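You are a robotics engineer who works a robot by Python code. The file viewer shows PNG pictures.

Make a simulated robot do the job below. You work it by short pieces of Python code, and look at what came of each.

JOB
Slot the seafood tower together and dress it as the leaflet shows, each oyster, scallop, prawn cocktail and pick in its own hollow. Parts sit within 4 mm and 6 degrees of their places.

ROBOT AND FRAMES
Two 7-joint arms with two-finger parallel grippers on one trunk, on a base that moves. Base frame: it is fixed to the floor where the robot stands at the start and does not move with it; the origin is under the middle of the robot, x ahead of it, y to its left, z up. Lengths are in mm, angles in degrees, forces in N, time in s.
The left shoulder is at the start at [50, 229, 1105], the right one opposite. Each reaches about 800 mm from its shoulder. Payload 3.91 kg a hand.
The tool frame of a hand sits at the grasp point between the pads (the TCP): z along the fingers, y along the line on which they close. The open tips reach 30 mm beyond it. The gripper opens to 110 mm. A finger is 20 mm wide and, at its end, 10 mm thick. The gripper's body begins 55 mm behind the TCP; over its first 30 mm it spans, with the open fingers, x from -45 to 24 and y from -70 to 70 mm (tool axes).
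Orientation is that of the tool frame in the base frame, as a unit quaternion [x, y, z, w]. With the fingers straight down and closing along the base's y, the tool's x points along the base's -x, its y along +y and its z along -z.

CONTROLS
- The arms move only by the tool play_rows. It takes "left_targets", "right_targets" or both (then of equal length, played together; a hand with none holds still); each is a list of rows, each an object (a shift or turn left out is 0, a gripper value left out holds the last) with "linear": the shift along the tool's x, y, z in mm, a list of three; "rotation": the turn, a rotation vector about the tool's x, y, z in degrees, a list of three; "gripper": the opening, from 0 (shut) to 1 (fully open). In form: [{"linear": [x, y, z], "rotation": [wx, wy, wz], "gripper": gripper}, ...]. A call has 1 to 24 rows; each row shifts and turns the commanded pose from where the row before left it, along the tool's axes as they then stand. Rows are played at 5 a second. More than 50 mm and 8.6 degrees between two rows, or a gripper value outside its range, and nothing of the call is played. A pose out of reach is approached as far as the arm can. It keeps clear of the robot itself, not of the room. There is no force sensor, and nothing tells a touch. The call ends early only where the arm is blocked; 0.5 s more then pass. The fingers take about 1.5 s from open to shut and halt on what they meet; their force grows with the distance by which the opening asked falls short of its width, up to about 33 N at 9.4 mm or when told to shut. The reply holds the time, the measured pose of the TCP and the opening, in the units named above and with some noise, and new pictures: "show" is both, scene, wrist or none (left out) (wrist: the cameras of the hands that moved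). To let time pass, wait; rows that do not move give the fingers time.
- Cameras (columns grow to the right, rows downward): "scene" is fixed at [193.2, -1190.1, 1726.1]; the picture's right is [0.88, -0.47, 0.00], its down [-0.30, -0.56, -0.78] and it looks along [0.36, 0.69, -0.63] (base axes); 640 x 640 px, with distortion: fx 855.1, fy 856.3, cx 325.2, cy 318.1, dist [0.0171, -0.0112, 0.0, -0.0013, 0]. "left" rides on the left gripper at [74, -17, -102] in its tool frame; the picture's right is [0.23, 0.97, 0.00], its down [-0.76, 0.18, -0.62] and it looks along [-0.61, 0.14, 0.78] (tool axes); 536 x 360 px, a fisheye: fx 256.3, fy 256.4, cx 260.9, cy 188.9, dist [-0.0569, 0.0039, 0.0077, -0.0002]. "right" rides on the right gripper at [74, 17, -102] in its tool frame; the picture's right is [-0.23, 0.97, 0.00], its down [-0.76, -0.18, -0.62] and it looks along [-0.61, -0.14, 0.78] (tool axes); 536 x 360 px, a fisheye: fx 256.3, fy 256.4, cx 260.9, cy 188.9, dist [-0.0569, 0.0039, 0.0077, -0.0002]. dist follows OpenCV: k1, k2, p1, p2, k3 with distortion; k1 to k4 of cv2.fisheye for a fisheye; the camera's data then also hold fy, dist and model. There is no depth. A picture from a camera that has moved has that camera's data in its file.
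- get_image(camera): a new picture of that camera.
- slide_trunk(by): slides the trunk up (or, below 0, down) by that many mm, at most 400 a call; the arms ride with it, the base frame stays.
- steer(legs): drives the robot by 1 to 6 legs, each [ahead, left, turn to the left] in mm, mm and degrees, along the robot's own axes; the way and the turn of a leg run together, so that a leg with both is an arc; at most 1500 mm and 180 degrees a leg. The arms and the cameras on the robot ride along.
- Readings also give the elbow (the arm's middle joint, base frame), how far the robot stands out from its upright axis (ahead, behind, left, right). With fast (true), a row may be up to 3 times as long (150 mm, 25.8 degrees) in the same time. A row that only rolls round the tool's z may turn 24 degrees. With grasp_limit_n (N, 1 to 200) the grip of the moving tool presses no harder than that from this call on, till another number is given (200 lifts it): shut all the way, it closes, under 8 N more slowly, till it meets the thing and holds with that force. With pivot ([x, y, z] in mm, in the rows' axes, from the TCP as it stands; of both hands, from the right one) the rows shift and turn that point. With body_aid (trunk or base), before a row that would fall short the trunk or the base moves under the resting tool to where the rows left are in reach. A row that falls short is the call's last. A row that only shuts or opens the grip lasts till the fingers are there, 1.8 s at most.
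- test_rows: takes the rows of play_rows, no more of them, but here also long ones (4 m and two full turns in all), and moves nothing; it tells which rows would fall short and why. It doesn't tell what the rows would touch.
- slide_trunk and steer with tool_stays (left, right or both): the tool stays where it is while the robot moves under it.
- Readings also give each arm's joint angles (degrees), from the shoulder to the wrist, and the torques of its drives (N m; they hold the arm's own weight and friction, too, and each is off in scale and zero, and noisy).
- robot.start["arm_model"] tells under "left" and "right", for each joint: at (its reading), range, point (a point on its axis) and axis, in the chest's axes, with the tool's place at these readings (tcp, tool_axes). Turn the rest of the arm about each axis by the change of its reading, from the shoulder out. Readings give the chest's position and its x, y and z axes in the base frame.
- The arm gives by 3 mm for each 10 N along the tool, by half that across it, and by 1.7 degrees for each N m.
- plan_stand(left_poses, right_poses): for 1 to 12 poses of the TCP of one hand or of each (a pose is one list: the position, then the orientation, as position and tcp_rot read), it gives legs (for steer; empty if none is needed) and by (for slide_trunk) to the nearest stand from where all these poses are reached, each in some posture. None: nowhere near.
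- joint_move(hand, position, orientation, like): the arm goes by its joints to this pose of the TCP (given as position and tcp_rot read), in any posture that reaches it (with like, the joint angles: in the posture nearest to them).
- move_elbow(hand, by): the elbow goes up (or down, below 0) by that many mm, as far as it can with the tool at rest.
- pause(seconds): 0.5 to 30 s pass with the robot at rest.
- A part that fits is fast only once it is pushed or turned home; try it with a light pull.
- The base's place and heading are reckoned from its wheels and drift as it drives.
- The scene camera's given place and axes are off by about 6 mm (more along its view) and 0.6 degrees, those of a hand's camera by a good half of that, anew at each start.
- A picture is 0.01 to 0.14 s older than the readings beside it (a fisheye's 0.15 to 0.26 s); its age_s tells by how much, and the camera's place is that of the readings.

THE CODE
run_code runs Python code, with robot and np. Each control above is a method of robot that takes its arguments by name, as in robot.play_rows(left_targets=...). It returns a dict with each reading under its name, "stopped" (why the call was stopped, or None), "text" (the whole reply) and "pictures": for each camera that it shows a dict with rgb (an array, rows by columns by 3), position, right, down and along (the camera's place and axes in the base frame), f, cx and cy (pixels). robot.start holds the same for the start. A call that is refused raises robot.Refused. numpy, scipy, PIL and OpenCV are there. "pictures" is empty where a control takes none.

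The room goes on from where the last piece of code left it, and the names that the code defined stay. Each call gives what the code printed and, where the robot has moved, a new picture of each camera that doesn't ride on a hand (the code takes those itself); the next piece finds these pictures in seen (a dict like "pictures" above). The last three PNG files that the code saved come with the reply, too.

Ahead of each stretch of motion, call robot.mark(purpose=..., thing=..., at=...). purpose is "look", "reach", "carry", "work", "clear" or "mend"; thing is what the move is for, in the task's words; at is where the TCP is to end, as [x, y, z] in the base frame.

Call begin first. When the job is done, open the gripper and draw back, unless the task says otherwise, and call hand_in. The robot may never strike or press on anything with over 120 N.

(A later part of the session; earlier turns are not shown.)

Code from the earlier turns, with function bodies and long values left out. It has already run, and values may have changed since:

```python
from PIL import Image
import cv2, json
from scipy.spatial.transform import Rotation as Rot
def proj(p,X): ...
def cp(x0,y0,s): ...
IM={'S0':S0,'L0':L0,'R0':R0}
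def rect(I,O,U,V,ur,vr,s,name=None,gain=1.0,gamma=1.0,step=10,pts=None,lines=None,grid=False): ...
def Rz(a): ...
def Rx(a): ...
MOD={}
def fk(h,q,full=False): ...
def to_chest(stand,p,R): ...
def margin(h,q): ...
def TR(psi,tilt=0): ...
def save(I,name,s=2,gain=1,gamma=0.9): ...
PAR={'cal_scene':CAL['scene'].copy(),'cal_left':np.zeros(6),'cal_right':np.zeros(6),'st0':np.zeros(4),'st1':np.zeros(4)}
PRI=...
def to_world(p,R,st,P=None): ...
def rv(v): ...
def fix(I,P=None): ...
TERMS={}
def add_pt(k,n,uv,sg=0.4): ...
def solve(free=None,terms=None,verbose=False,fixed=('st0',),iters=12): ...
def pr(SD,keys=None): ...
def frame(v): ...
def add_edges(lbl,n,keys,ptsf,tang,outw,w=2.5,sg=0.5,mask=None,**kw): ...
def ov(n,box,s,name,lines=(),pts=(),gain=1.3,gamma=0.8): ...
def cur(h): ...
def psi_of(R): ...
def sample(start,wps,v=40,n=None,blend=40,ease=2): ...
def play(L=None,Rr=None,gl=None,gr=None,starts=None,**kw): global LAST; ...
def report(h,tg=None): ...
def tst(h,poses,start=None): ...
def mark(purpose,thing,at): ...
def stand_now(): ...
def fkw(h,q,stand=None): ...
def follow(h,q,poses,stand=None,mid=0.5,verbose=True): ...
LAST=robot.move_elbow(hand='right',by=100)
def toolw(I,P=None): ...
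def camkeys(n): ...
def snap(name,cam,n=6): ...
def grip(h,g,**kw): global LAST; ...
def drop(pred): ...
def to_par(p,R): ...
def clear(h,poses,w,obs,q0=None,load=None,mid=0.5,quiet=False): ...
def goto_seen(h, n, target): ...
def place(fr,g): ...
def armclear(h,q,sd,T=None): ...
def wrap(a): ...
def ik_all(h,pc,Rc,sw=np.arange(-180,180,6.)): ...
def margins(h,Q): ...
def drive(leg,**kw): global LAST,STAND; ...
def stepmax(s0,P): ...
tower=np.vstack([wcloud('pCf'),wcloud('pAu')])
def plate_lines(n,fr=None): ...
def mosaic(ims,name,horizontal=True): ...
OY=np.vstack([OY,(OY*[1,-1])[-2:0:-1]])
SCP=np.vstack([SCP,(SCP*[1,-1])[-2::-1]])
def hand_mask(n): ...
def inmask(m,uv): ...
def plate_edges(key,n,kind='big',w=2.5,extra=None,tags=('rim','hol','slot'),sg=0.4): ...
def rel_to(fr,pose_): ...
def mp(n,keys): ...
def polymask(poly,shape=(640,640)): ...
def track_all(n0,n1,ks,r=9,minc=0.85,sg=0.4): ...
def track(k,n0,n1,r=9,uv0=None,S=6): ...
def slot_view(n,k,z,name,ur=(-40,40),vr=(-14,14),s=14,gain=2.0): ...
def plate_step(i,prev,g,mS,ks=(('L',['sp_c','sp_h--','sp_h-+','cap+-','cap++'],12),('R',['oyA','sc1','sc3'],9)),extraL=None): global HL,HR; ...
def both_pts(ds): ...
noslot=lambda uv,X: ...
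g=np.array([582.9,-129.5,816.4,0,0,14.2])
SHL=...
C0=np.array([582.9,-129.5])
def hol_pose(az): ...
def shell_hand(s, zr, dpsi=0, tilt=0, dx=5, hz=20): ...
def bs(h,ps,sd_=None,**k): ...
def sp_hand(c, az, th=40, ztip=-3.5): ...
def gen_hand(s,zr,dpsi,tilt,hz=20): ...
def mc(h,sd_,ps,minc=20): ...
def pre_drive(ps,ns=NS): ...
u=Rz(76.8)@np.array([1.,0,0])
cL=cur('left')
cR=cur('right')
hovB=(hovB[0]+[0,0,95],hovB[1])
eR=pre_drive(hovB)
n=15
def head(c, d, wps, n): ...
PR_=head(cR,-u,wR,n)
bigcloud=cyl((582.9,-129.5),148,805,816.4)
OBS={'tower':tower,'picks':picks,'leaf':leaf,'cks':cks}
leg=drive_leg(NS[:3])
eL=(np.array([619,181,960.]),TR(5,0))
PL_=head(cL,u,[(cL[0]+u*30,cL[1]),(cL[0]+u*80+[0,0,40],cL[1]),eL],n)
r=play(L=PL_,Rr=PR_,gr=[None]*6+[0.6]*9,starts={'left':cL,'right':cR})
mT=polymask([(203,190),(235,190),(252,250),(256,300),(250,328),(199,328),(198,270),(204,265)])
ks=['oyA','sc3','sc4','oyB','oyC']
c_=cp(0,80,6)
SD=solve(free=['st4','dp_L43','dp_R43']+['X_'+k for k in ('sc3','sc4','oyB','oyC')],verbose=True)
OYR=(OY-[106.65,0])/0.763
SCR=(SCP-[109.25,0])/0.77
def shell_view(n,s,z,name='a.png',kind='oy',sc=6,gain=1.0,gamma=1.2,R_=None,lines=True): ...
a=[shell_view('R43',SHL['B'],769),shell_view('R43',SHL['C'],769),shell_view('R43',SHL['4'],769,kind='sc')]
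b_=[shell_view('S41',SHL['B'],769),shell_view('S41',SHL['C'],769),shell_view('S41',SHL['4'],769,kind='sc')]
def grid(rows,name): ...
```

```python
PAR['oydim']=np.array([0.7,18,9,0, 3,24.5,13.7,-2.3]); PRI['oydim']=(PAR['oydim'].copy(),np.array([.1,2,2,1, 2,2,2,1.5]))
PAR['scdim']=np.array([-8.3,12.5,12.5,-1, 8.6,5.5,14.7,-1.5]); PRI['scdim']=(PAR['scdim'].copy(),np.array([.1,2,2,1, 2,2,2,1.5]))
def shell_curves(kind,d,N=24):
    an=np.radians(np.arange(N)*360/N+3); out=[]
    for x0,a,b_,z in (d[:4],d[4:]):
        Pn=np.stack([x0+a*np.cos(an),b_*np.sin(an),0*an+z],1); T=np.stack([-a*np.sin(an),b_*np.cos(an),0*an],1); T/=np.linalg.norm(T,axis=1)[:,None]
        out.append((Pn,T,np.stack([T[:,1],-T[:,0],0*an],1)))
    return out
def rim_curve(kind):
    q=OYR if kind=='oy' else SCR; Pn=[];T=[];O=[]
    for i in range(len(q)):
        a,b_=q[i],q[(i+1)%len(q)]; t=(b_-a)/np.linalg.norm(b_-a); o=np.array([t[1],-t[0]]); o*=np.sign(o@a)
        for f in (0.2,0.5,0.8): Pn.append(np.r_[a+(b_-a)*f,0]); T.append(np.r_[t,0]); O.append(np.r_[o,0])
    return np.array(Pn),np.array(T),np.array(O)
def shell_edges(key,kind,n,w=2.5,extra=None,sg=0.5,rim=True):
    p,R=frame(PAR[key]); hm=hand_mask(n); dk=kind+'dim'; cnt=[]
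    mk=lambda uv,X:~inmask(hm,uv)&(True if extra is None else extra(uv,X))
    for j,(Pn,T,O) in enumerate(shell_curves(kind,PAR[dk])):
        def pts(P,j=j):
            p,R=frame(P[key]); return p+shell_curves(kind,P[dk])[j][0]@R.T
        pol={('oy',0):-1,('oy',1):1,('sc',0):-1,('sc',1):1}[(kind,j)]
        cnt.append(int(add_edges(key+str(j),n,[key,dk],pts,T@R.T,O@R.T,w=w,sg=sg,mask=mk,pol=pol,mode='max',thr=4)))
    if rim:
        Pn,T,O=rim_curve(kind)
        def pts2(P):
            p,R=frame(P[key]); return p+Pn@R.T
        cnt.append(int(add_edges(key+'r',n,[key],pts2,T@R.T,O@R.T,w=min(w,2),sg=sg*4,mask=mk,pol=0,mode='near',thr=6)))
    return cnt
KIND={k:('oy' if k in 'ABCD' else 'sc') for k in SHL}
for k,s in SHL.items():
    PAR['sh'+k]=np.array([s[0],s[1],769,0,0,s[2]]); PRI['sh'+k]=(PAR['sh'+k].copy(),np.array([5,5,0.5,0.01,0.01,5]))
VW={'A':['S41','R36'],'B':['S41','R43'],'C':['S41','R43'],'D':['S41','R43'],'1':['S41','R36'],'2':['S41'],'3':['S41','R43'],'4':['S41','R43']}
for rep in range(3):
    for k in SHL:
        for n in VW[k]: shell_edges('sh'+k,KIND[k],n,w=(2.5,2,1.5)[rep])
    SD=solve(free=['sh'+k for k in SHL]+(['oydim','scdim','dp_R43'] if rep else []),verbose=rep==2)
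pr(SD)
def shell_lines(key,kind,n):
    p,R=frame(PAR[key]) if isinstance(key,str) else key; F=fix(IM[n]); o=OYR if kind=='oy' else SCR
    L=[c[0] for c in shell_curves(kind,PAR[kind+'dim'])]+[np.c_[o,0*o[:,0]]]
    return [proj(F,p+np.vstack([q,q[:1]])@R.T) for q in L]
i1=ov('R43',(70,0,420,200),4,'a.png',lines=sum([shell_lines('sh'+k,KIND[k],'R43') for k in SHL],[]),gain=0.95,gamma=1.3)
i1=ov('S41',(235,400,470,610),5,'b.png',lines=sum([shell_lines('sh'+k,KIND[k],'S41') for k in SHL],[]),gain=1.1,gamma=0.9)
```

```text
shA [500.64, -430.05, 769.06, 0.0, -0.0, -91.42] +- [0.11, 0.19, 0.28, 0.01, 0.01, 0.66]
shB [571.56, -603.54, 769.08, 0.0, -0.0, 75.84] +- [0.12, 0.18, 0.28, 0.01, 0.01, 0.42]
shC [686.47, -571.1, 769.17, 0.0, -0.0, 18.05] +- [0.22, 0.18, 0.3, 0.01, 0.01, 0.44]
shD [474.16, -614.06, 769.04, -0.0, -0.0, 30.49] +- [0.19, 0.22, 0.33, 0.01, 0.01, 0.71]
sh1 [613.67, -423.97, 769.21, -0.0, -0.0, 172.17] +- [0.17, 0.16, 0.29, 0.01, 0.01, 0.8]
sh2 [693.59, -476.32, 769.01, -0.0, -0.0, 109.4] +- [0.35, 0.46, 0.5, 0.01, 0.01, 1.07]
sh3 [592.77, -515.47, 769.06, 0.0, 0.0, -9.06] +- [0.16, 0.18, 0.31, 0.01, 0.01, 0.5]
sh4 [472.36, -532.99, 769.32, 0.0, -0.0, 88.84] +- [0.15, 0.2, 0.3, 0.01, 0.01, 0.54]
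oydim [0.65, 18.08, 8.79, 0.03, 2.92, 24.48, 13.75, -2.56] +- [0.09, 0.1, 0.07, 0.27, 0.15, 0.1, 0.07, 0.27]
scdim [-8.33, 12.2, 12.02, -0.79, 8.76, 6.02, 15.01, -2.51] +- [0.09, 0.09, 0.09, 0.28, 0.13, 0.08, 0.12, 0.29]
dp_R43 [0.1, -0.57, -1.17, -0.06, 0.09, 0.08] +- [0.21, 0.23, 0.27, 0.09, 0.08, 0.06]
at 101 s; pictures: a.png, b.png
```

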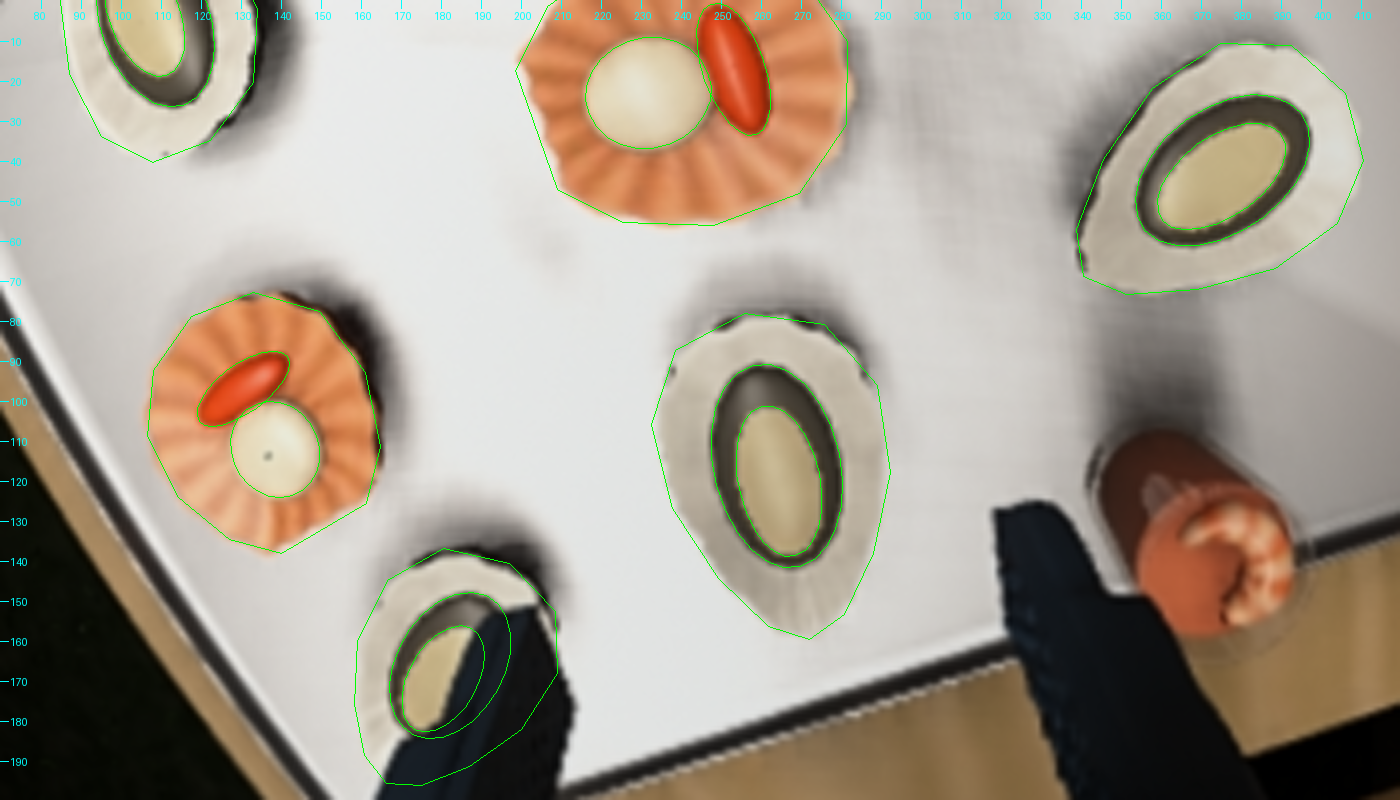

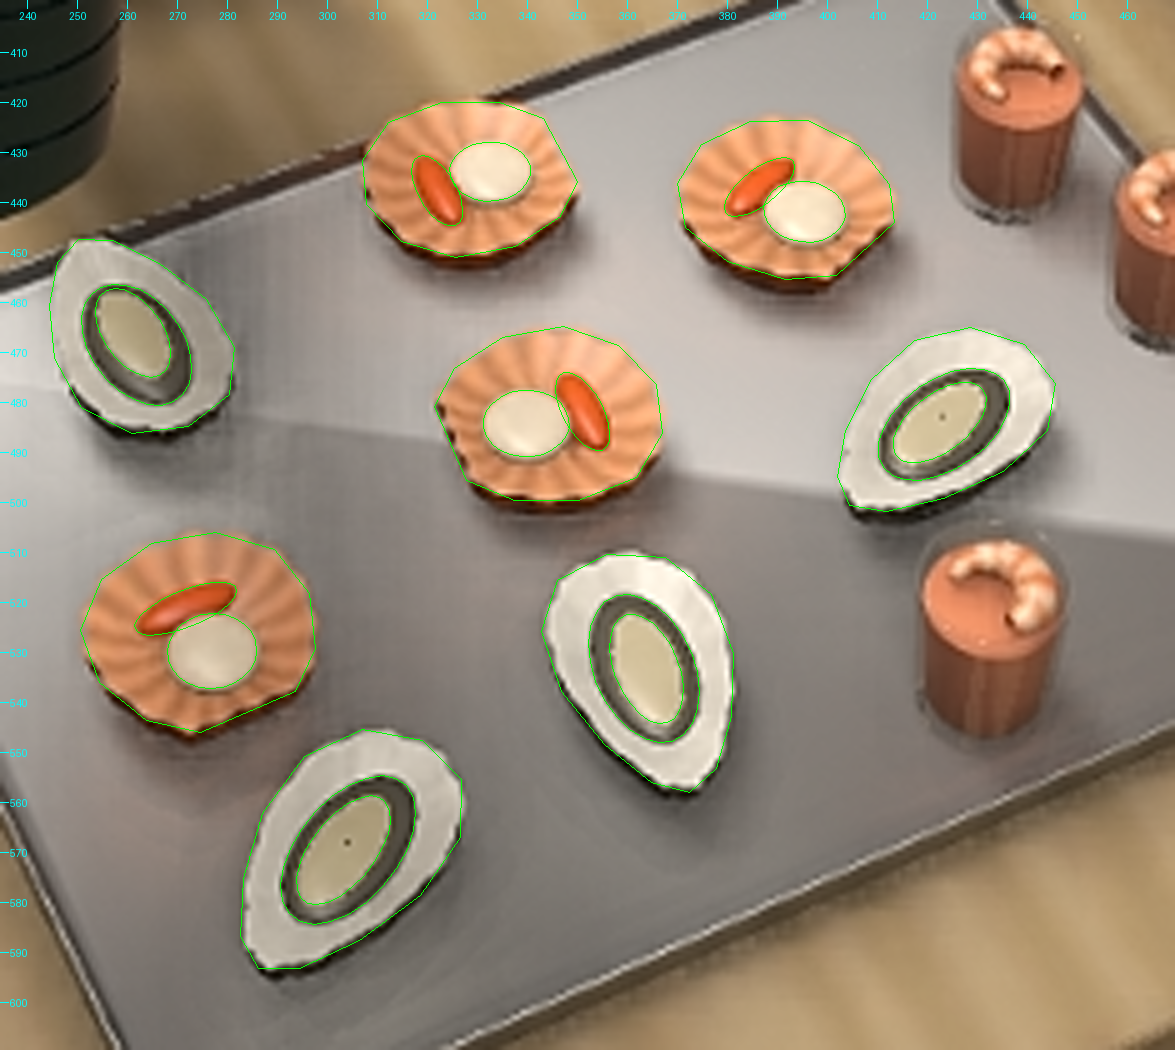

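```python
drop(lambda l:l[0]=='edge' and l[1].startswith('sh'))
def hol_frame(j,key='BP1',h=15.5):
    p,R=frame(PAR[key]); Q=R@Rz(45*j); return (p+Q@np.array([106.65 if j%2==0 else 109.25,0,h]),Q)
def shell_grasp(dpsi=0,tilt=0,dx=8,dy=0,hz=20):
    R=TR(-180+dpsi,tilt); return (np.array([dx,dy,0.])-R[:,2]*hz,R)
def up(ps,dz): return (ps[0]+[0,0,dz],ps[1])
def swivel(h,q,sd=None):
    P=fk(h,q,full=True) if False else None
    sd=sd or stand_now(); p,R,P=fkw(h,q,sd); S,E,W=P[1],P[3],P[5]; u=(W-S)/np.linalg.norm(W-S); dn=np.array([0,0,-1.])+u*u[2]; dn/=np.linalg.norm(dn); sv=np.cross(u,dn)*(1 if h=='left' else -1)
    return round(np.degrees(np.arctan2((E-S)@sv,(E-S)@dn)))
def sw_table(h,ps):
    sd=stand_now(); Q,E,SW=ik_all(h,*to_chest(sd,*ps)); M=margins(h,Q); ok=(M>-5)&(SW>0)&(SW<170)&(Q[:,5]>0)&(Q[:,0]>5)&(SW%12==0)
    print([(int(s_),int(m),int(armclear(h,q,sd))) for s_,m,q in sorted(zip(SW[ok],M[ok],Q[ok]),key=lambda t:t[0])])
PAR['BP1'][:3]=[582.95,-129.6,816.2]
qR=np.array(LAST['right_joint angles']); print('swivel now',swivel('right',qR))
G=shell_grasp(); pickB=place(frame(PAR['shB']),G); plB=place(hol_frame(2),G); sw_table('right',plB); sw_table('right',place(hol_frame(0),G))
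def around(a,b_,azs,r=150,z=885):
    # waypoints on a ring round the tower, the turn spread along the way
    pts=[np.array([C0[0]+r*np.cos(np.radians(x)),C0[1]+r*np.sin(np.radians(x)),z]) for x in azs]
    return spread(a,pts,b_)
def spread(a,pts,b_,turn=None):
    al=[a[0]]+list(pts)+[b_[0]]; s_=np.cumsum([np.linalg.norm(al[i+1]-al[i]) for i in range(len(al)-1)]); s_/=s_[-1]
    pa,pb=psi_of(a[1])[0],psi_of(b_[1])[0]; d=wrap(pb-pa) if turn is None else turn
    A0=Rz(-pa)@a[1]; B0=Rz(-pb)@b_[1]; v=Rot.from_matrix(A0.T@B0).as_rotvec(degrees=True)
    return [(np.array(p,float),Rz(pa+d*f)@A0@rv(v*f)) for p,f in zip(pts,s_)]+[b_]
lift=up(pickB,70); hv=up(plB,22)
wps=[lift]+around(lift,up(plB,32),[222,180,135],r=150)+[hv]
PB=sample(pickB,wps,v=44,blend=40); print(len(PB),stepmax(pickB,PB))
oyload=np.vstack([np.c_[OYR,np.full(len(OYR),z)] for z in (0,-19)]); 
def load_in(G,pts=oyload): return (pts-G[0])@G[1]
OBS['big']=bigcloud
q0=follow('right',qR,[pickB],verbose=False)[0]
qs,_=clear('right',PB+[plB],48,OBS,q0=q0,load=load_in(G)); print([swivel('right',q) for q in qs]); print(tst('right',[pickB]+PB[:23]))
```

```text
swivel now 93
[(48, 0, -24), (60, 8, -31), (72, 16, -26), (84, 25, -21), (96, 30, -7), (108, 28, 6), (120, 25, 19), (132, 20, 31), (144, 13, 40), (156, 6, 49), (168, 0, 52)]
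[(36, 0, 11), (48, 4, 21), (60, 11, 27), (72, 18, 32), (84, 26, 37), (96, 34, 40), (108, 36, 42), (120, 25, 44), (132, 15, 45), (144, 5, 45), (156, -4, 45)]
20 (np.float64(42.4), np.float64(1.7))
right clearances {('fing', 'cks'): (28, 0), ('body', 'cks'): (46, 0), ('load', 'cks'): (45, 1), ('load', 'big'): (4, 20), ('fing', 'big'): (5, 20), ('cam', 'tower'): (46, 10), ('body', 'tower'): (23, 20), ('fing', 'tower'): (40, 20), ('load', 'tower'): (5, 20), ('fore', 'tower'): (-32, 20)} lowest z 773 min joint margin 2 end q [  70.    7.  -79.   96. -109.  100.   -9.]
[103, 99, 96, 95, 95, 94, 94, 93, 89, 71, 64, 65, 64, 63, 64, 65, 66, 68, 69, 70, 70]
every row is in reach
at 101 s; pictures: scene
```

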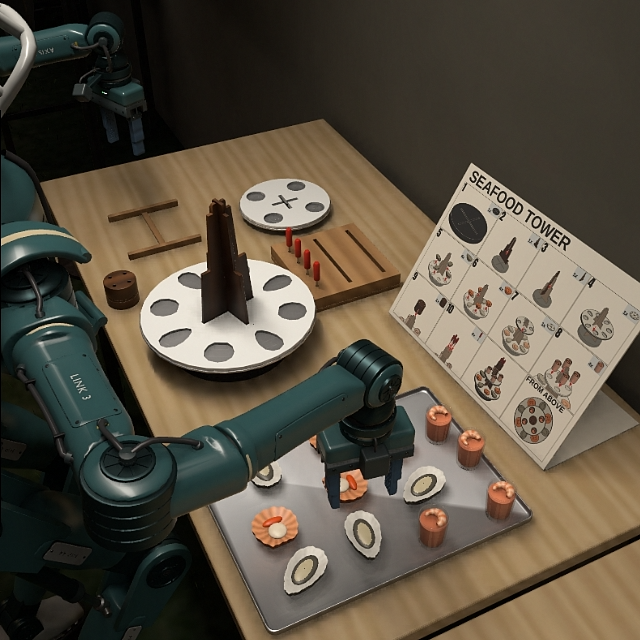

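```python
print(MOD['right']['rng'].tolist())
sd3=(141.2,-135.8,-4.9,1104.0)
for n in ['R36','R37','R38','R39','R40','R41']: print(n,IM[n]['q'],swivel('right',IM[n]['q'],sd3),'| L',swivel('left',IM['L'+n[1:]]['q'],sd3))
p0=fkw('right',IM['R38']['q'],sd3)[:2]; p1=fkw('right',IM['R41']['q'],sd3)[:2]; PP=sample(p0,[p1],n=24)
for mid in (0,0.02,0.1,0.5):
    q=follow('right',IM['R38']['q'],PP,stand=sd3,mid=mid,verbose=False)[-1]; q2=follow('right',IM['R41']['q'],PR_,stand=sd3,mid=mid,verbose=False)[-1]
    pl=sample(fkw('left',IM['L38']['q'],sd3)[:2],[fkw('left',IM['L41']['q'],sd3)[:2]],n=24); q3=follow('left',IM['L38']['q'],pl,stand=sd3,mid=mid,verbose=False)[-1]; q4=follow('left',IM['L41']['q'],PL_,stand=sd3,mid=mid,verbose=False)[-1]
    print(mid,swivel('right',q,sd3),swivel('right',q2,sd3),swivel('left',q3,sd3),swivel('left',q4,sd3))
print('actual',swivel('right',IM['R41']['q'],sd3),swivel('right',IM['R43']['q']),swivel('left',IM['L41']['q'],sd3),swivel('left',IM['L43']['q']))
```

```text
[[-66.0, 170.0], [-23.0, 147.0], [-147.0, 147.0], [2.0, 144.0], [-164.0, 164.0], [-115.0, 115.0], [-172.0, 172.0]]
R36 [109.5  41.5 -88.4 108.1 -69.6  85.1 -13.6] 93 | L 75
R37 [109.1  41.1 -88.7 108.  -70.   84.9 -13.7] 93 | L 75
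R38 [108.4  41.  -89.1 108.7 -70.9  84.1 -13.1] 93 | L 75
R39 [ 98.7  42.5 -96.1 113.5 -82.8  73.5 -11.7] 95 | L 79
R40 [ 97.1  42.8 -97.1 113.9 -84.8  72.  -11.6] 96 | L 79
R41 [  88.2   40.6 -105.1  111.   -96.2   61.5  -10.5] 99 | L 83
0 98 91 83 82
0.02 98 91 83 82
0.1 97 91 83 82
0.5 97 92 84 83
actual 99 93 83 82
at 101 s; pictures: none, as the robot has not moved
```

```python
def q_at_swivel(h,ps,sw,like):
    sd=stand_now(); Q,E,SW=ik_all(h,*to_chest(sd,*ps),sw=np.array([float(sw)])); i=np.abs(wrap(Q-like)).sum(1).argmin(); return Q[i],E[i][2]+sd[3]
cR=cur('right')
for sw in (93,105,115,125,135):
    q,ez=q_at_swivel('right',cR,sw,qR)
    for azs,r_ in (([222,180,135],150),([230,190,145],120)):
        wps=[lift]+around(lift,up(plB,32),azs,r=r_)+[hv]; PB=sample(pickB,wps,v=44,blend=40)
        qs=follow('right',q,sample(cR,[pickB],n=3)+PB+[plB],mid=0,verbose=False); sd=stand_now()
        print(sw,round(ez),r_,'sw',[swivel('right',x) for x in qs][::2],'m',[round(margin('right',x)) for x in qs][::2],'c',[round(armclear('right',x,sd)) for x in qs][-6:])
print(np.round(qs,0))
```

```text
93 1094 150 sw [97, 105, 99, 94, 94, 94, 71, 65, 63, 63, 65, 66] m [36, 37, 38, 26, 13, 4, 2, 2, 2, 4, 8, 10] c [31, 11, -6, -19, -24, -31]
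93 1094 120 sw [97, 105, 99, 94, 94, 94, 94, 94, 94, 94, 94, 94] m [36, 37, 38, 27, 16, 8, 6, 8, 13, 30, 30, 31] c [51, 35, 20, 13, 7, -10]
105 1142 150 sw [108, 112, 109, 105, 99, 89, 64, 65, 63, 63, 65, 66] m [38, 41, 38, 26, 13, 4, 2, 2, 2, 4, 8, 10] c [31, 11, -6, -19, -24, -31]
105 1142 120 sw [108, 112, 109, 104, 97, 87, 75, 68, 64, 63, 65, 65] m [38, 41, 38, 27, 16, 8, 6, 6, 3, 5, 9, 12] c [37, 15, -6, -18, -24, -31]
115 1180 150 sw [116, 118, 117, 114, 106, 83, 64, 65, 63, 63, 65, 66] m [38, 41, 38, 26, 13, 4, 2, 2, 2, 4, 8, 10] c [31, 11, -6, -19, -24, -31]
115 1180 120 sw [116, 118, 117, 113, 102, 78, 63, 63, 62, 62, 64, 64] m [38, 41, 38, 27, 16, 8, 2, 2, 2, 4, 8, 11] c [37, 15, -6, -18, -24, -32]
125 1215 150 sw [125, 124, 126, 126, 120, 113, 140, 120, 114, 113, 114, 115] m [36, 41, 37, 26, 13, 4, 2, 2, 2, 2, 2, 2] c [81, 71, 56, 49, 46, 40]
125 1215 120 sw [125, 124, 126, 125, 117, 115, 124, 120, 114, 114, 115, 117] m [36, 41, 37, 27, 16, 8, 6, 2, 2, 2, 2, 2] c [75, 67, 54, 49, 46, 40]
135 1246 150 sw [136, 135, 137, 138, 140, 141, 140, 120, 114, 113, 114, 115] m [30, 36, 30, 23, 13, 4, 2, 2, 2, 2, 2, 2] c [81, 71, 56, 49, 46, 40]
135 1246 120 sw [136, 135, 137, 138, 138, 140, 140, 120, 114, 114, 115, 117] m [30, 36, 31, 24, 16, 8, 2, 2, 2, 2, 2, 2] c [75, 67, 54, 49, 46, 40]
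[[ -4. 117. -34. 106. -67.  48. -68.]
 [ -9. 114. -32. 105. -71.  45. -65.]
 [-15. 111. -29. 103. -75.  44. -62.]
 [-12. 113. -31. 104. -73.  44. -63.]
 [ -8. 116. -33. 106. -69.  46. -65.]
 [ -4. 121. -34. 110. -66.  48. -64.]
 [ -7. 123. -30. 117. -69.  46. -57.]
 [-10. 125. -24. 123. -72.  44. -49.]
 [-15. 128. -17. 128. -75.  43. -41.]
 [-20. 131.  -8. 133. -77.  42. -32.]
 [-26. 135.   1. 136. -78.  41. -24.]
 [-32. 141.  11. 138. -78.  40. -16.]
 [-37. 145.  21. 138. -78.  41.  -8.]
 [-46. 145.  35. 137. -80.  49.  -0.]
 [-59. 145.  52. 136. -84.  60.   8.]
 [-64. 145.  60. 137. -86.  61.  11.]
 [-64. 145.  62. 137. -85.  58.   9.]
 [-64. 145.  62. 135. -84.  54.   5.]
 [-64. 145.  63. 132. -83.  51.   0.]
 [-64. 145.  62. 127. -81.  49.  -6.]
 [-64. 145.  61. 125. -81.  47. -10.]
 [-64. 145.  60. 124. -82.  46. -11.]
 [-64. 145.  57. 125. -83.  43. -11.]]
at 101 s; pictures: none, as the robot has not moved
```

```python
NI=[44]
def shot(cams='RS',n=8):
    i=NI[0]; NI[0]+=1
    for c in cams: snap(c+str(i),{'R':'right','L':'left','S':'scene'}[c],n); camkeys(c+str(i))
    return i
def descend(h,n_img,target,n=5,g=None,via=25):
    t=goto_seen(h,n_img,target); c=to_world(*IM[n_img]['tool'],IM[n_img]['stand'])
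    w=[up(t,via),t] if via and c[0][2]-t[0][2]>via+10 else [t]
    P=sample(c,w,n=n,blend=15,ease=2)
    return play(**{('L' if h=='left' else 'Rr'):P,('gl' if h=='left' else 'gr'):g},starts={h:c})
def shell_in_hand(n,kind,G,sig=(3,3,1.5,2,2,4)):
    # G: hand in the shell's frame -> refined
    p,R=toolw(IM[n]); Rs=R@G[1].T; k='SH'+n; PAR[k]=to_par(p-Rs@G[0],Rs); PRI[k]=(PAR[k].copy(),np.array(sig,float))
    for rep in range(3):
        c_=shell_edges(k,kind,n,w=(5,3,1.5)[rep]); solve(free=[k])
    drop(lambda l:k in TERMS[l][0]); G2=rel_to(frame(PAR[k]),(p,R)); 
    print(n,c_,'shell',PAR[k].round(1).tolist(),'moved',(PAR[k]-PRI[k][0]).round(1).tolist()); return G2,k
mark('reach','oyster',pickB[0])
r=descend('right','R43',pickB,n=5,via=40)
if not r['stopped']:
    grip('right',0,grasp_limit_n=10)
    i=shot(); n='R%d'%i; G2,k=shell_in_hand(n,'oy',G)
    ov(n,(130,40,400,260),4,'a.png',lines=shell_lines(k,'oy',n),gain=1,gamma=1.1)
```

```text
right t=102.2 at [ 574.1 -593.8  791.4] ypr [-104.04, -0.12, 0.11] read-cam [ 0.6  1.3 -0.4] w=65.9 err [-0.2  0.6  0.3] [-0.19, 0.2, -0.1]
    q [83.2, 97.4, -106.1, 103.7, -94.9, 67.7, -58.6] tau [3.46, -0.09, 3.98, 0.61, 0.03, 0.03, 0.09] elbow [295.4, -653.7, 1094.6] chest z 1099.9
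right t=103.9 at [ 574.2 -593.7  791.5] ypr [-104.04, -0.12, 0.12] read-cam [ 0.6  1.2 -0.5] w=44.7
    q [83.2, 97.5, -106.1, 103.8, -94.9, 67.7, -58.6] tau [3.44, -0.41, 3.83, 0.42, 0.07, 0.02, 0.1] elbow [295.4, -653.7, 1094.6] chest z 1099.9
R44 [24, 24, 21] shell [571.5, -600.1, 771.4, -0.0, -0.6, 75.3] moved [0.5, 2.5, 0.7, -0.1, -0.8, -0.3]
at 104 s; pictures: scene, a.png
```

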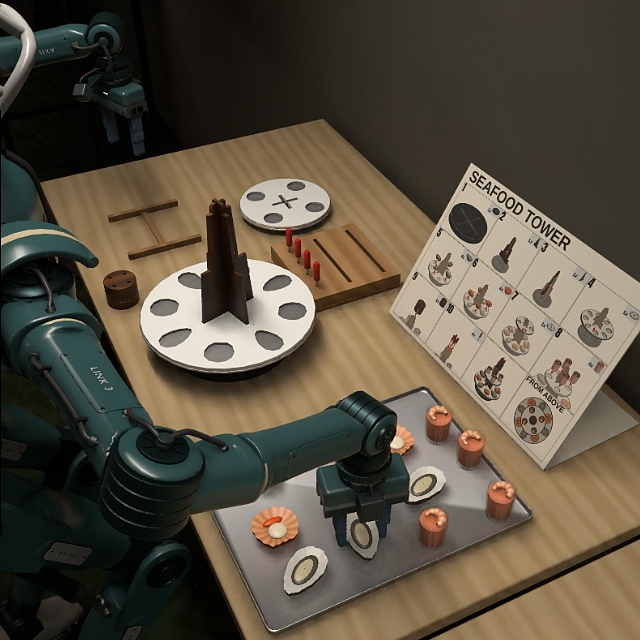

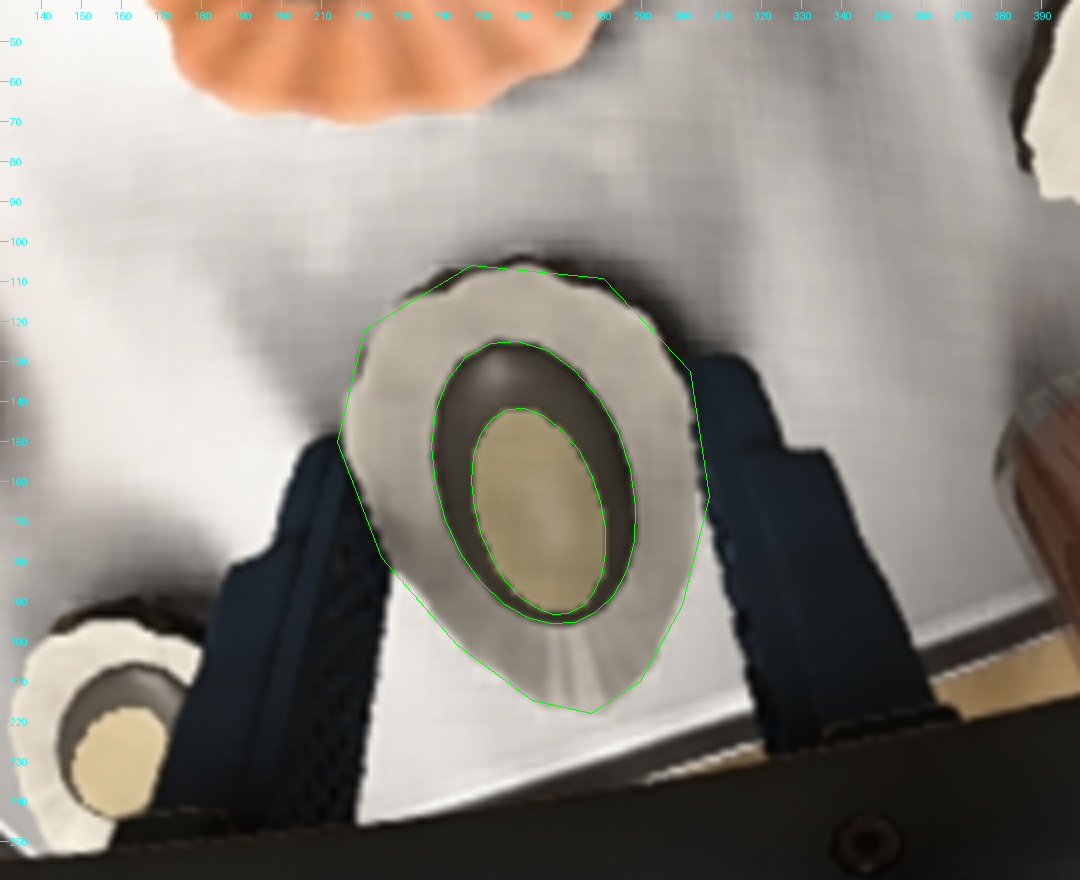

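```python
G=G2; plB=place(hol_frame(2),G); c=cur('right'); qR=np.array(LAST['right_joint angles'])
lift=up(c,85); hv=up(plB,52)
wps=[lift]+around(lift,hv,[232,190,145],r=122,z=905)
PB=sample(c,wps,v=44,blend=40); print(len(PB),stepmax(c,PB))
qs,_=clear('right',PB,48,OBS,load=load_in(G),mid=0); sd=stand_now(); print([swivel('right',q) for q in qs],[round(armclear('right',q,sd)) for q in qs]); print(tst('right',PB,c))
print([(sw,round(q_at_swivel('right',hv,sw,qs[-1])[1])) for sw in (94,110,120,130,140)])
```

```text
19 (np.float64(42.7), np.float64(1.9))
right clearances {('fing', 'cks'): (29, 0), ('body', 'cks'): (49, 0), ('load', 'cks'): (46, 0), ('load', 'big'): (45, 9), ('fing', 'big'): (55, 9), ('cam', 'tower'): (22, 10), ('fing', 'tower'): (31, 13), ('body', 'tower'): (17, 12), ('load', 'tower'): (19, 18), ('fore', 'tower'): (25, 18)} lowest z 776 min joint margin 6 end q [ 91.   8. -92.  97. -90.  89.  -6.]
[103, 99, 94, 93, 93, 92, 92, 92, 91, 91, 91, 91, 91, 92, 92, 92, 92, 92, 92] [319, 319, 319, 319, 319, 281, 242, 205, 169, 137, 109, 85, 80, 81, 64, 50, 35, 29, 28]
every row is in reach
[(94, 1111), (110, 1170), (120, 1203), (130, 1234), (140, 1261)]
at 104 s; pictures: scene
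```

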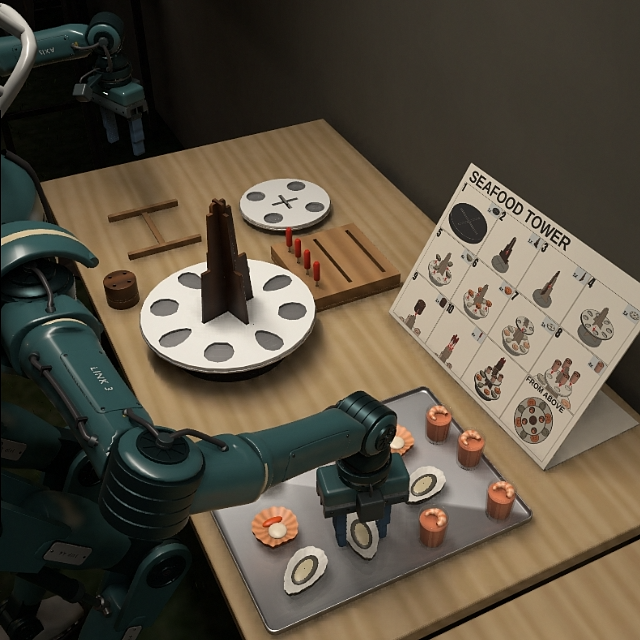

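```python
lift=up(c,95); hv=up(plB,75)
wps=[lift]+around(lift,hv,[235,190,145],r=135,z=927)
PB=sample(c,wps,v=42,blend=45); print(len(PB),stepmax(c,PB))
for mid in (0,0.5): qs,bb=clear('right',PB,48,OBS,load=load_in(G),mid=mid); print(swivel('right',qs[-1]))
mark('carry','oyster',plB[0])
r=play(Rr=PB,starts={'right':c})
qR=np.array(LAST['right_joint angles']); print('swivel',swivel('right',qR),'clear',armclear('right',qR,stand_now()))
def raise_elbow(h,sw):
    global LAST
    q=np.array(LAST[h+'_joint angles']); c=cur(h); e0=q_at_swivel(h,c,swivel(h,q),q)[1]; e1=q_at_swivel(h,c,sw,q)[1]
    LAST=robot.move_elbow(hand=h,by=float(round(e1-e0))); print('elbow by',round(e1-e0),LAST['stopped']); report(h,c); print('swivel',swivel(h,np.array(LAST[h+'_joint angles'])))
if not r['stopped']:
    raise_elbow('right',128)
    i=shot(); n='R%d'%i; G2,k=shell_in_hand(n,'oy',G)
    ov(n,(0,0,536,280),2.5,'a.png',lines=shell_lines(k,'oy',n)+plate_lines(n,frame(PAR['BP1'])),gain=1,gamma=1.1)
```

```text
21 (np.float64(39.7), np.float64(1.7))
right clearances {('fing', 'cks'): (29, 0), ('body', 'cks'): (48, 0), ('load', 'cks'): (46, 0), ('cam', 'tower'): (27, 11), ('body', 'tower'): (30, 15), ('fing', 'tower'): (44, 15), ('load', 'tower'): (21, 20), ('fore', 'tower'): (45, 20)} lowest z 775 min joint margin 5 end q [ 93.   8. -90.  97. -87.  90.  -6.]
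92
right clearances {('fing', 'cks'): (29, 0), ('body', 'cks'): (48, 0), ('load', 'cks'): (46, 0), ('cam', 'tower'): (27, 11), ('body', 'tower'): (30, 15), ('fing', 'tower'): (44, 15), ('load', 'tower'): (21, 20), ('fore', 'tower'): (45, 20)} lowest z 775 min joint margin 5 end q [ 94.   8. -91.  97. -86.  90.  -6.]
93
right t=108.5 at [556.9 -23.3 927.1] ypr [-75.48, -0.37, -0.26] read-cam [ 0.5  2.4 -0.6] w=44.6 err [ 0.5 -2.8  1. ] [0.29, 0.18, 0.45]
    q [93.5, 9.0, -90.8, 96.8, -86.3, 89.8, -6.5] tau [10.1, -0.88, 4.31, 0.18, -0.04, -0.1, 0.14] elbow [574.1, -318.4, 1119.6] chest z 1101.5
swivel 93 clear 49.72022747606675
elbow by 121 None
right t=109.8 at [556.8 -22.5 927.2] ypr [-75.61, -0.36, -0.18] read-cam [-0.3  0.6  1.5] w=44.6 err [-0.2  0.7  0.2] [0.03, -0.07, -0.13]
    q [119.1, 2.4, -117.6, 96.7, -60.7, 64.2, -14.0] tau [9.37, 0.7, 3.61, -1.65, -0.06, 0.13, 0.1] elbow [534.6, -293.4, 1242.2] chest z 1099.5
swivel 128
R45 [24, 24, 22] shell [558.5, -28.2, 907.5, 0.1, -0.9, 103.6] moved [-0.0, 0.1, 0.2, -0.1, -0.4, -0.1]
at 110 s; pictures: scene, a.png
```

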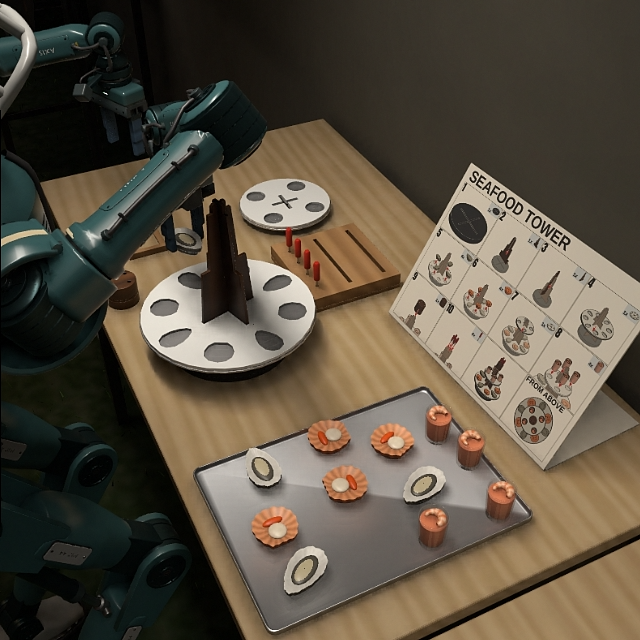

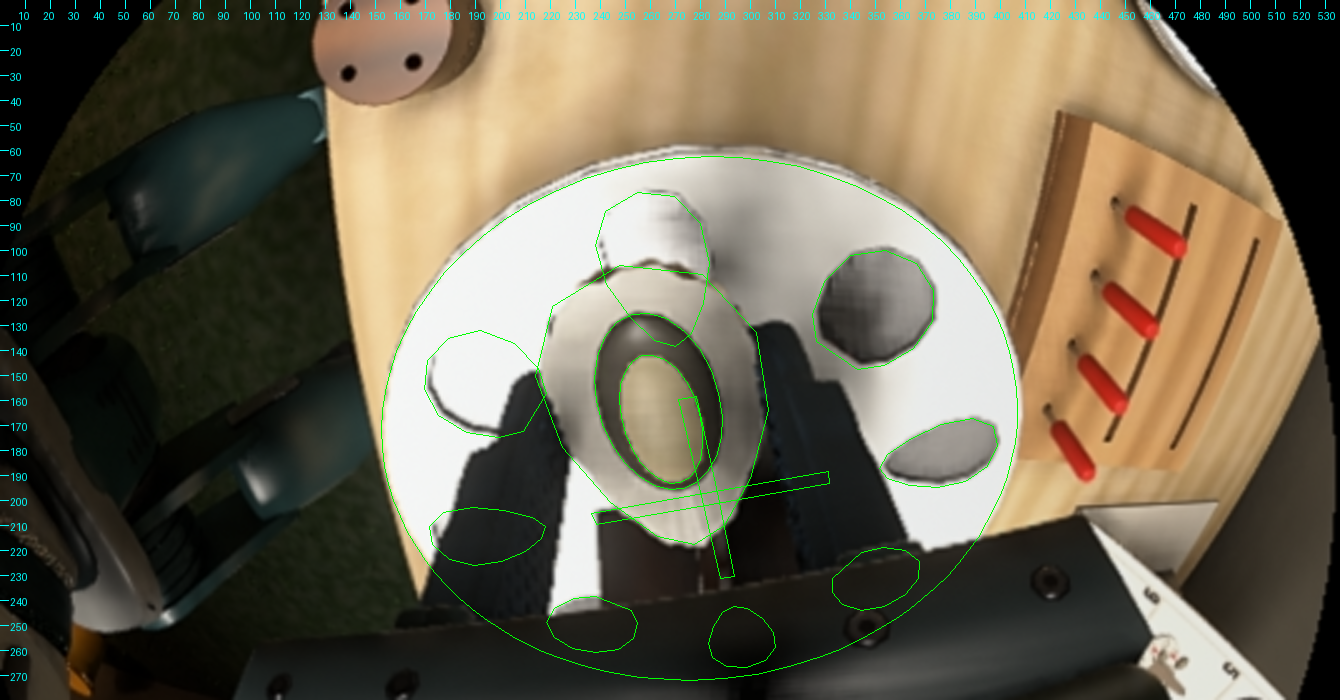

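```python
PLACED={}
def occl_mask(n,held=None,kind='oy',extra_hulls=()):
    I=IM[n]; F=fix(I); m=np.zeros(I['rgb'].shape[:2],np.uint8)
    def hull(X):
        c=(X-F['position'])@F['R']; X=X[c[:,2]>10]
        if len(X)>3: cv2.fillConvexPoly(m,cv2.convexHull(np.clip(proj(F,X),-3000,3000).astype(np.int32)),1)
    def sh(fr,kind):
        o=OYR if kind=='oy' else SCR; hull(fr[0]+np.vstack([np.c_[o,0*o[:,0]+1],np.c_[o*0.8,0*o[:,0]-19]])@fr[1].T)
    if held is not None: sh(held,kind)
    for j,(fr,kd) in PLACED.items(): sh(fr,kd)
    for z0,z1 in ((816,860),(860,911),(911,970),(970,1030)): hull(tower[(tower[:,2]>=z0-4)&(tower[:,2]<=z1+4)])
    for X in extra_hulls: hull(X)
    return cv2.dilate(m,np.ones((9,9),np.uint8))
def reg_plate(n,G=None,kind='oy',key='BP1',pk='big',prior=(2.5,2.5,2.5,.15,.15,.15),hulls=(),tags=('rim','hol')):
    held=None
    if G is not None:
        p,R=toolw(IM[n]); Rs=R@G[1].T; held=(p-Rs@G[0],Rs)
    m=occl_mask(n,held,kind,hulls); PRI['dp_'+n]=(np.zeros(6),np.array(prior))
    for rep in range(3):
        c_=plate_edges(key,n,pk,w=(4,2.5,1.5)[rep],extra=lambda uv,X:~inmask(m,uv),tags=tags,sg=0.5); SD=solve(free=['dp_'+n],verbose=rep==2)
    drop(lambda l:l[0]=='edge' and l[2]==n); print(n,[int(x) for x in c_],end=' '); pr(SD)
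G=G2; reg_plate('R45',G)
p,R=toolw(IM['R45']); Rs=R@G[1].T; held=(p-Rs@G[0],Rs)
ov('R45',(140,40,420,240),4.5,'a.png',lines=shell_lines(held,'oy','R45')+plate_lines('R45',frame(PAR['BP1'])),gain=1,gamma=1.3)
ov('S45',(150,200,230,300),9,'b.png',lines=shell_lines(held,'oy','S45')+plate_lines('S45',frame(PAR['BP1'])),gain=1.2,gamma=0.9)
print(to_par(*held).round(1),to_par(*hol_frame(2)).round(1))
```

```text
R45 [50, 24] dp_R45 [-1.09, -1.28, -0.07, -0.08, -0.04, -0.18] +- [0.32, 0.26, 0.27, 0.13, 0.1, 0.08]
[557.4 -29.5 907.5   0.1  -0.8 103.4] [557.7 -26.  831.8   0.1  -0.1 103.7]
at 110 s; pictures: a.png, b.png
```

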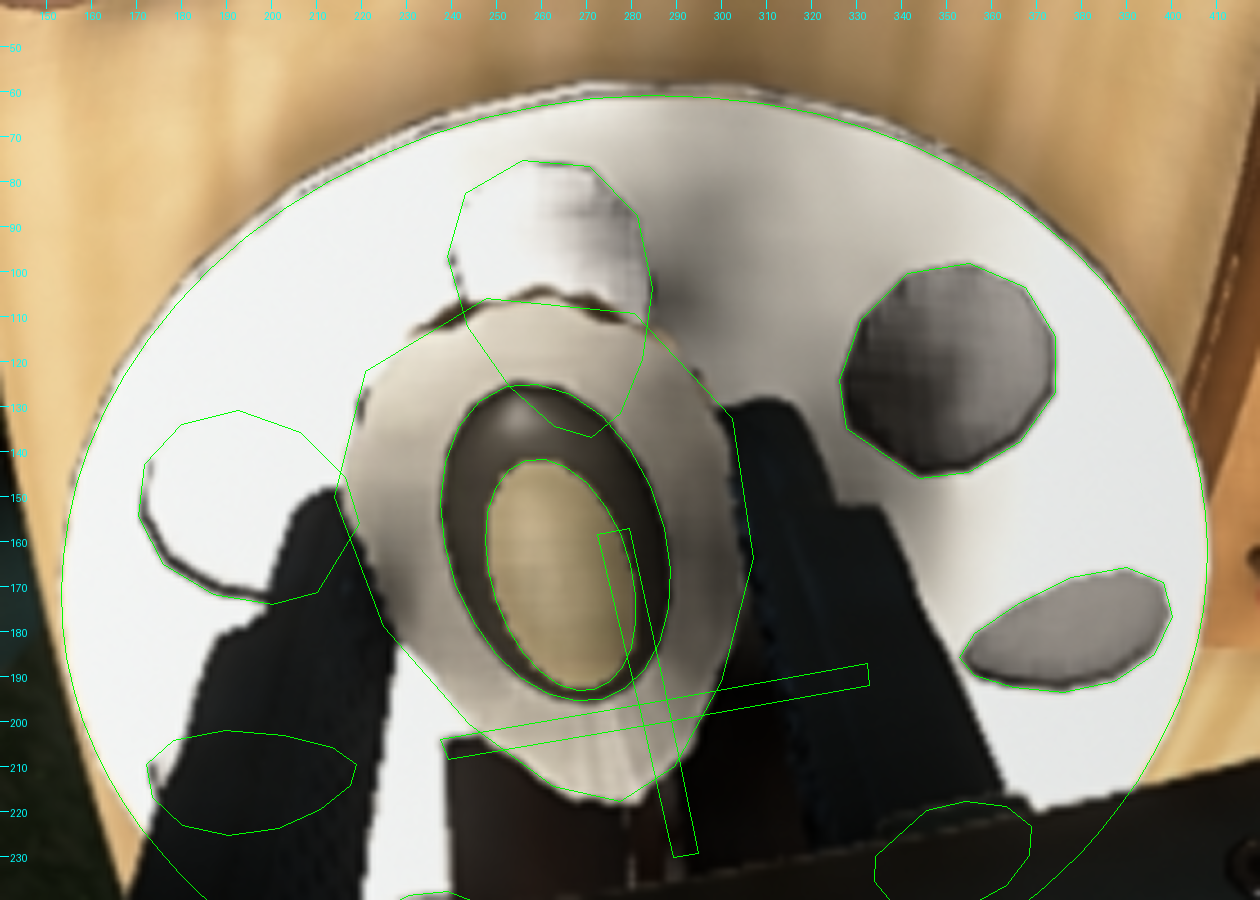

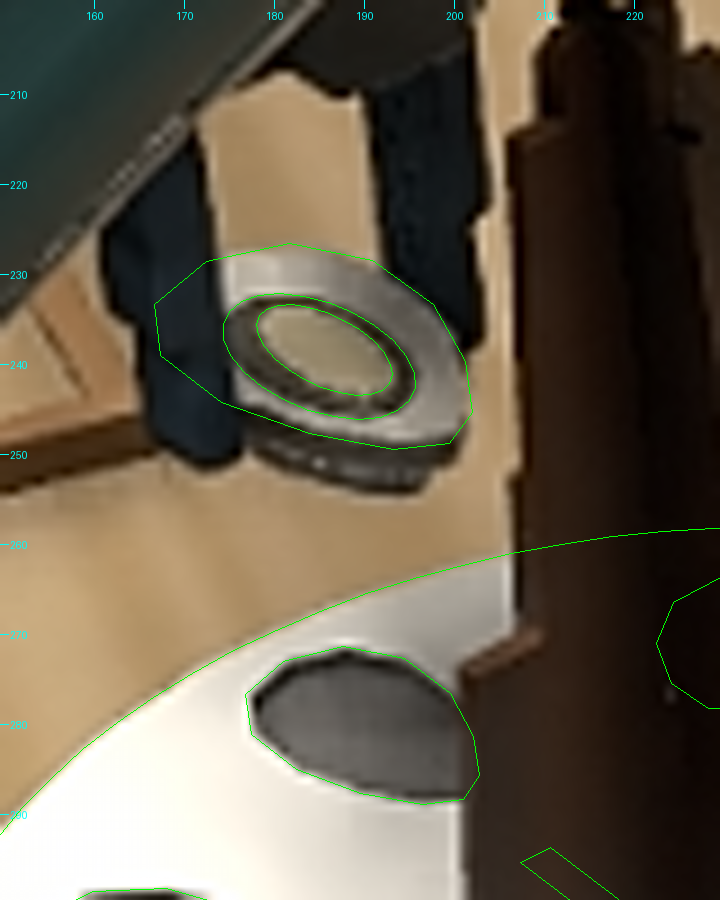

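```python
F=fix(IM['S45']); ims=[]
for sc_,h_,dx in ((0.72,19,0),(0.72,17,0),(0.66,19,0)):
    o=np.vstack([OYR,OYR[:1]])*sc_+[dx,0]
    ims.append(ov('S45',(165,228,207,260),14,'b.png',lines=[proj(F,held[0]+np.c_[o,0*o[:,0]-h_]@held[1].T)],gain=1.6,gamma=0.9))
mosaic(ims,'b.png')
```

```text
at 110 s; pictures: b.png
```

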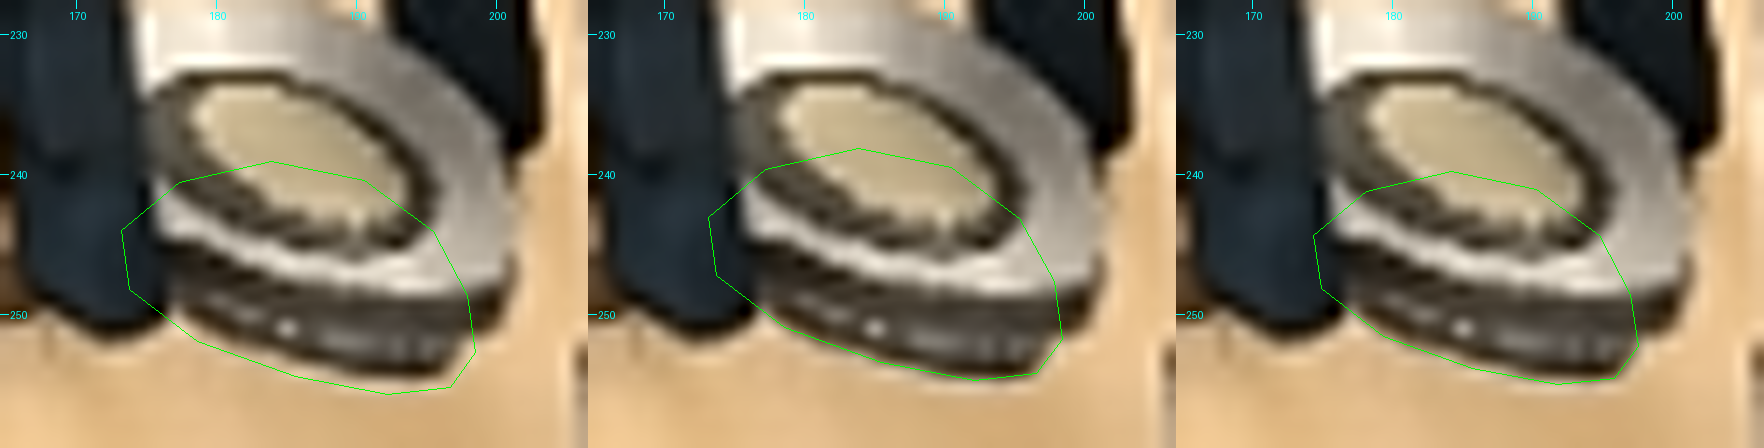

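```python
def held_pose(n,G):
    p,R=toolw(IM[n]); Rs=R@G[1].T; return (p-Rs@G[0],Rs)
def off_hollow(fr,j,h=0):
    a,A=hol_frame(j,h=h); d=A.T@(fr[0]-a); v=Rot.from_matrix(A.T@fr[1]).as_rotvec(degrees=True); print('  hollow',j,'offset (radial, across, rim above plate)',d.round(1).tolist(),'rot',v.round(1).tolist()); return d,v
plB=place(hol_frame(2,h=14.3),G)
c=cur('right'); qs,_=clear('right',sample(c,[plB],n=4),48,OBS,load=load_in(G),mid=0)
mark('carry','oyster',plB[0])
r=descend('right','R45',plB,n=6,via=30)
i=shot(); n='R%d'%i; G3,k=shell_in_hand(n,'oy',G); reg_plate(n,G3); held=held_pose(n,G3); off_hollow(held,2)
ov(n,(100,20,460,240),3.5,'a.png',lines=shell_lines(held,'oy',n)+plate_lines(n,frame(PAR['BP1'])),gain=1,gamma=1.3)
ov('S%d'%i,(150,230,230,310),9,'b.png',lines=shell_lines(hol_frame(2,h=14.3),'oy','S%d'%i),gain=1.2,gamma=0.9)
```

```text
right clearances {('fing', 'tower'): (38, 3), ('body', 'tower'): (22, 3), ('load', 'tower'): (4, 3), ('load', 'big'): (5, 3), ('fing', 'big'): (3, 3), ('fore', 'tower'): (25, 3)} lowest z 819 min joint margin 21 end q [ 112.   -2. -124.   95.  -67.   57.  -11.]
right t=111.3 at [555.7 -19.6 849.8] ypr [-75.62, -0.97, -0.11] read-cam [-0.2  1.8  0.8] w=44.3 err [-1.3 -0.8 -0.5] [0.11, -0.04, -0.32]
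    q [111.3, -1.7, -123.6, 95.1, -67.9, 57.3, -10.6] tau [9.34, 0.13, 2.65, -0.67, 0.02, -0.11, 0.13] elbow [548.9, -268.1, 1199.8] chest z 1099.7
R46 [24, 24, 22] shell [557.4, -25.5, 830.1, -0.1, -0.3, 103.6] moved [-0.0, 0.0, 0.0, -0.1, -0.1, 0.0]
R46 [40, 12] dp_R46 [-1.84, -1.71, 5.66, -0.02, -0.01, -0.08] +- [0.25, 0.11, 0.21, 0.14, 0.1, 0.1]
  hollow 2 offset (radial, across, rim above plate) [-0.7, 2.4, 19.4] rot [-0.2, -0.2, -0.2]
at 111 s; pictures: scene, a.png, b.png
```

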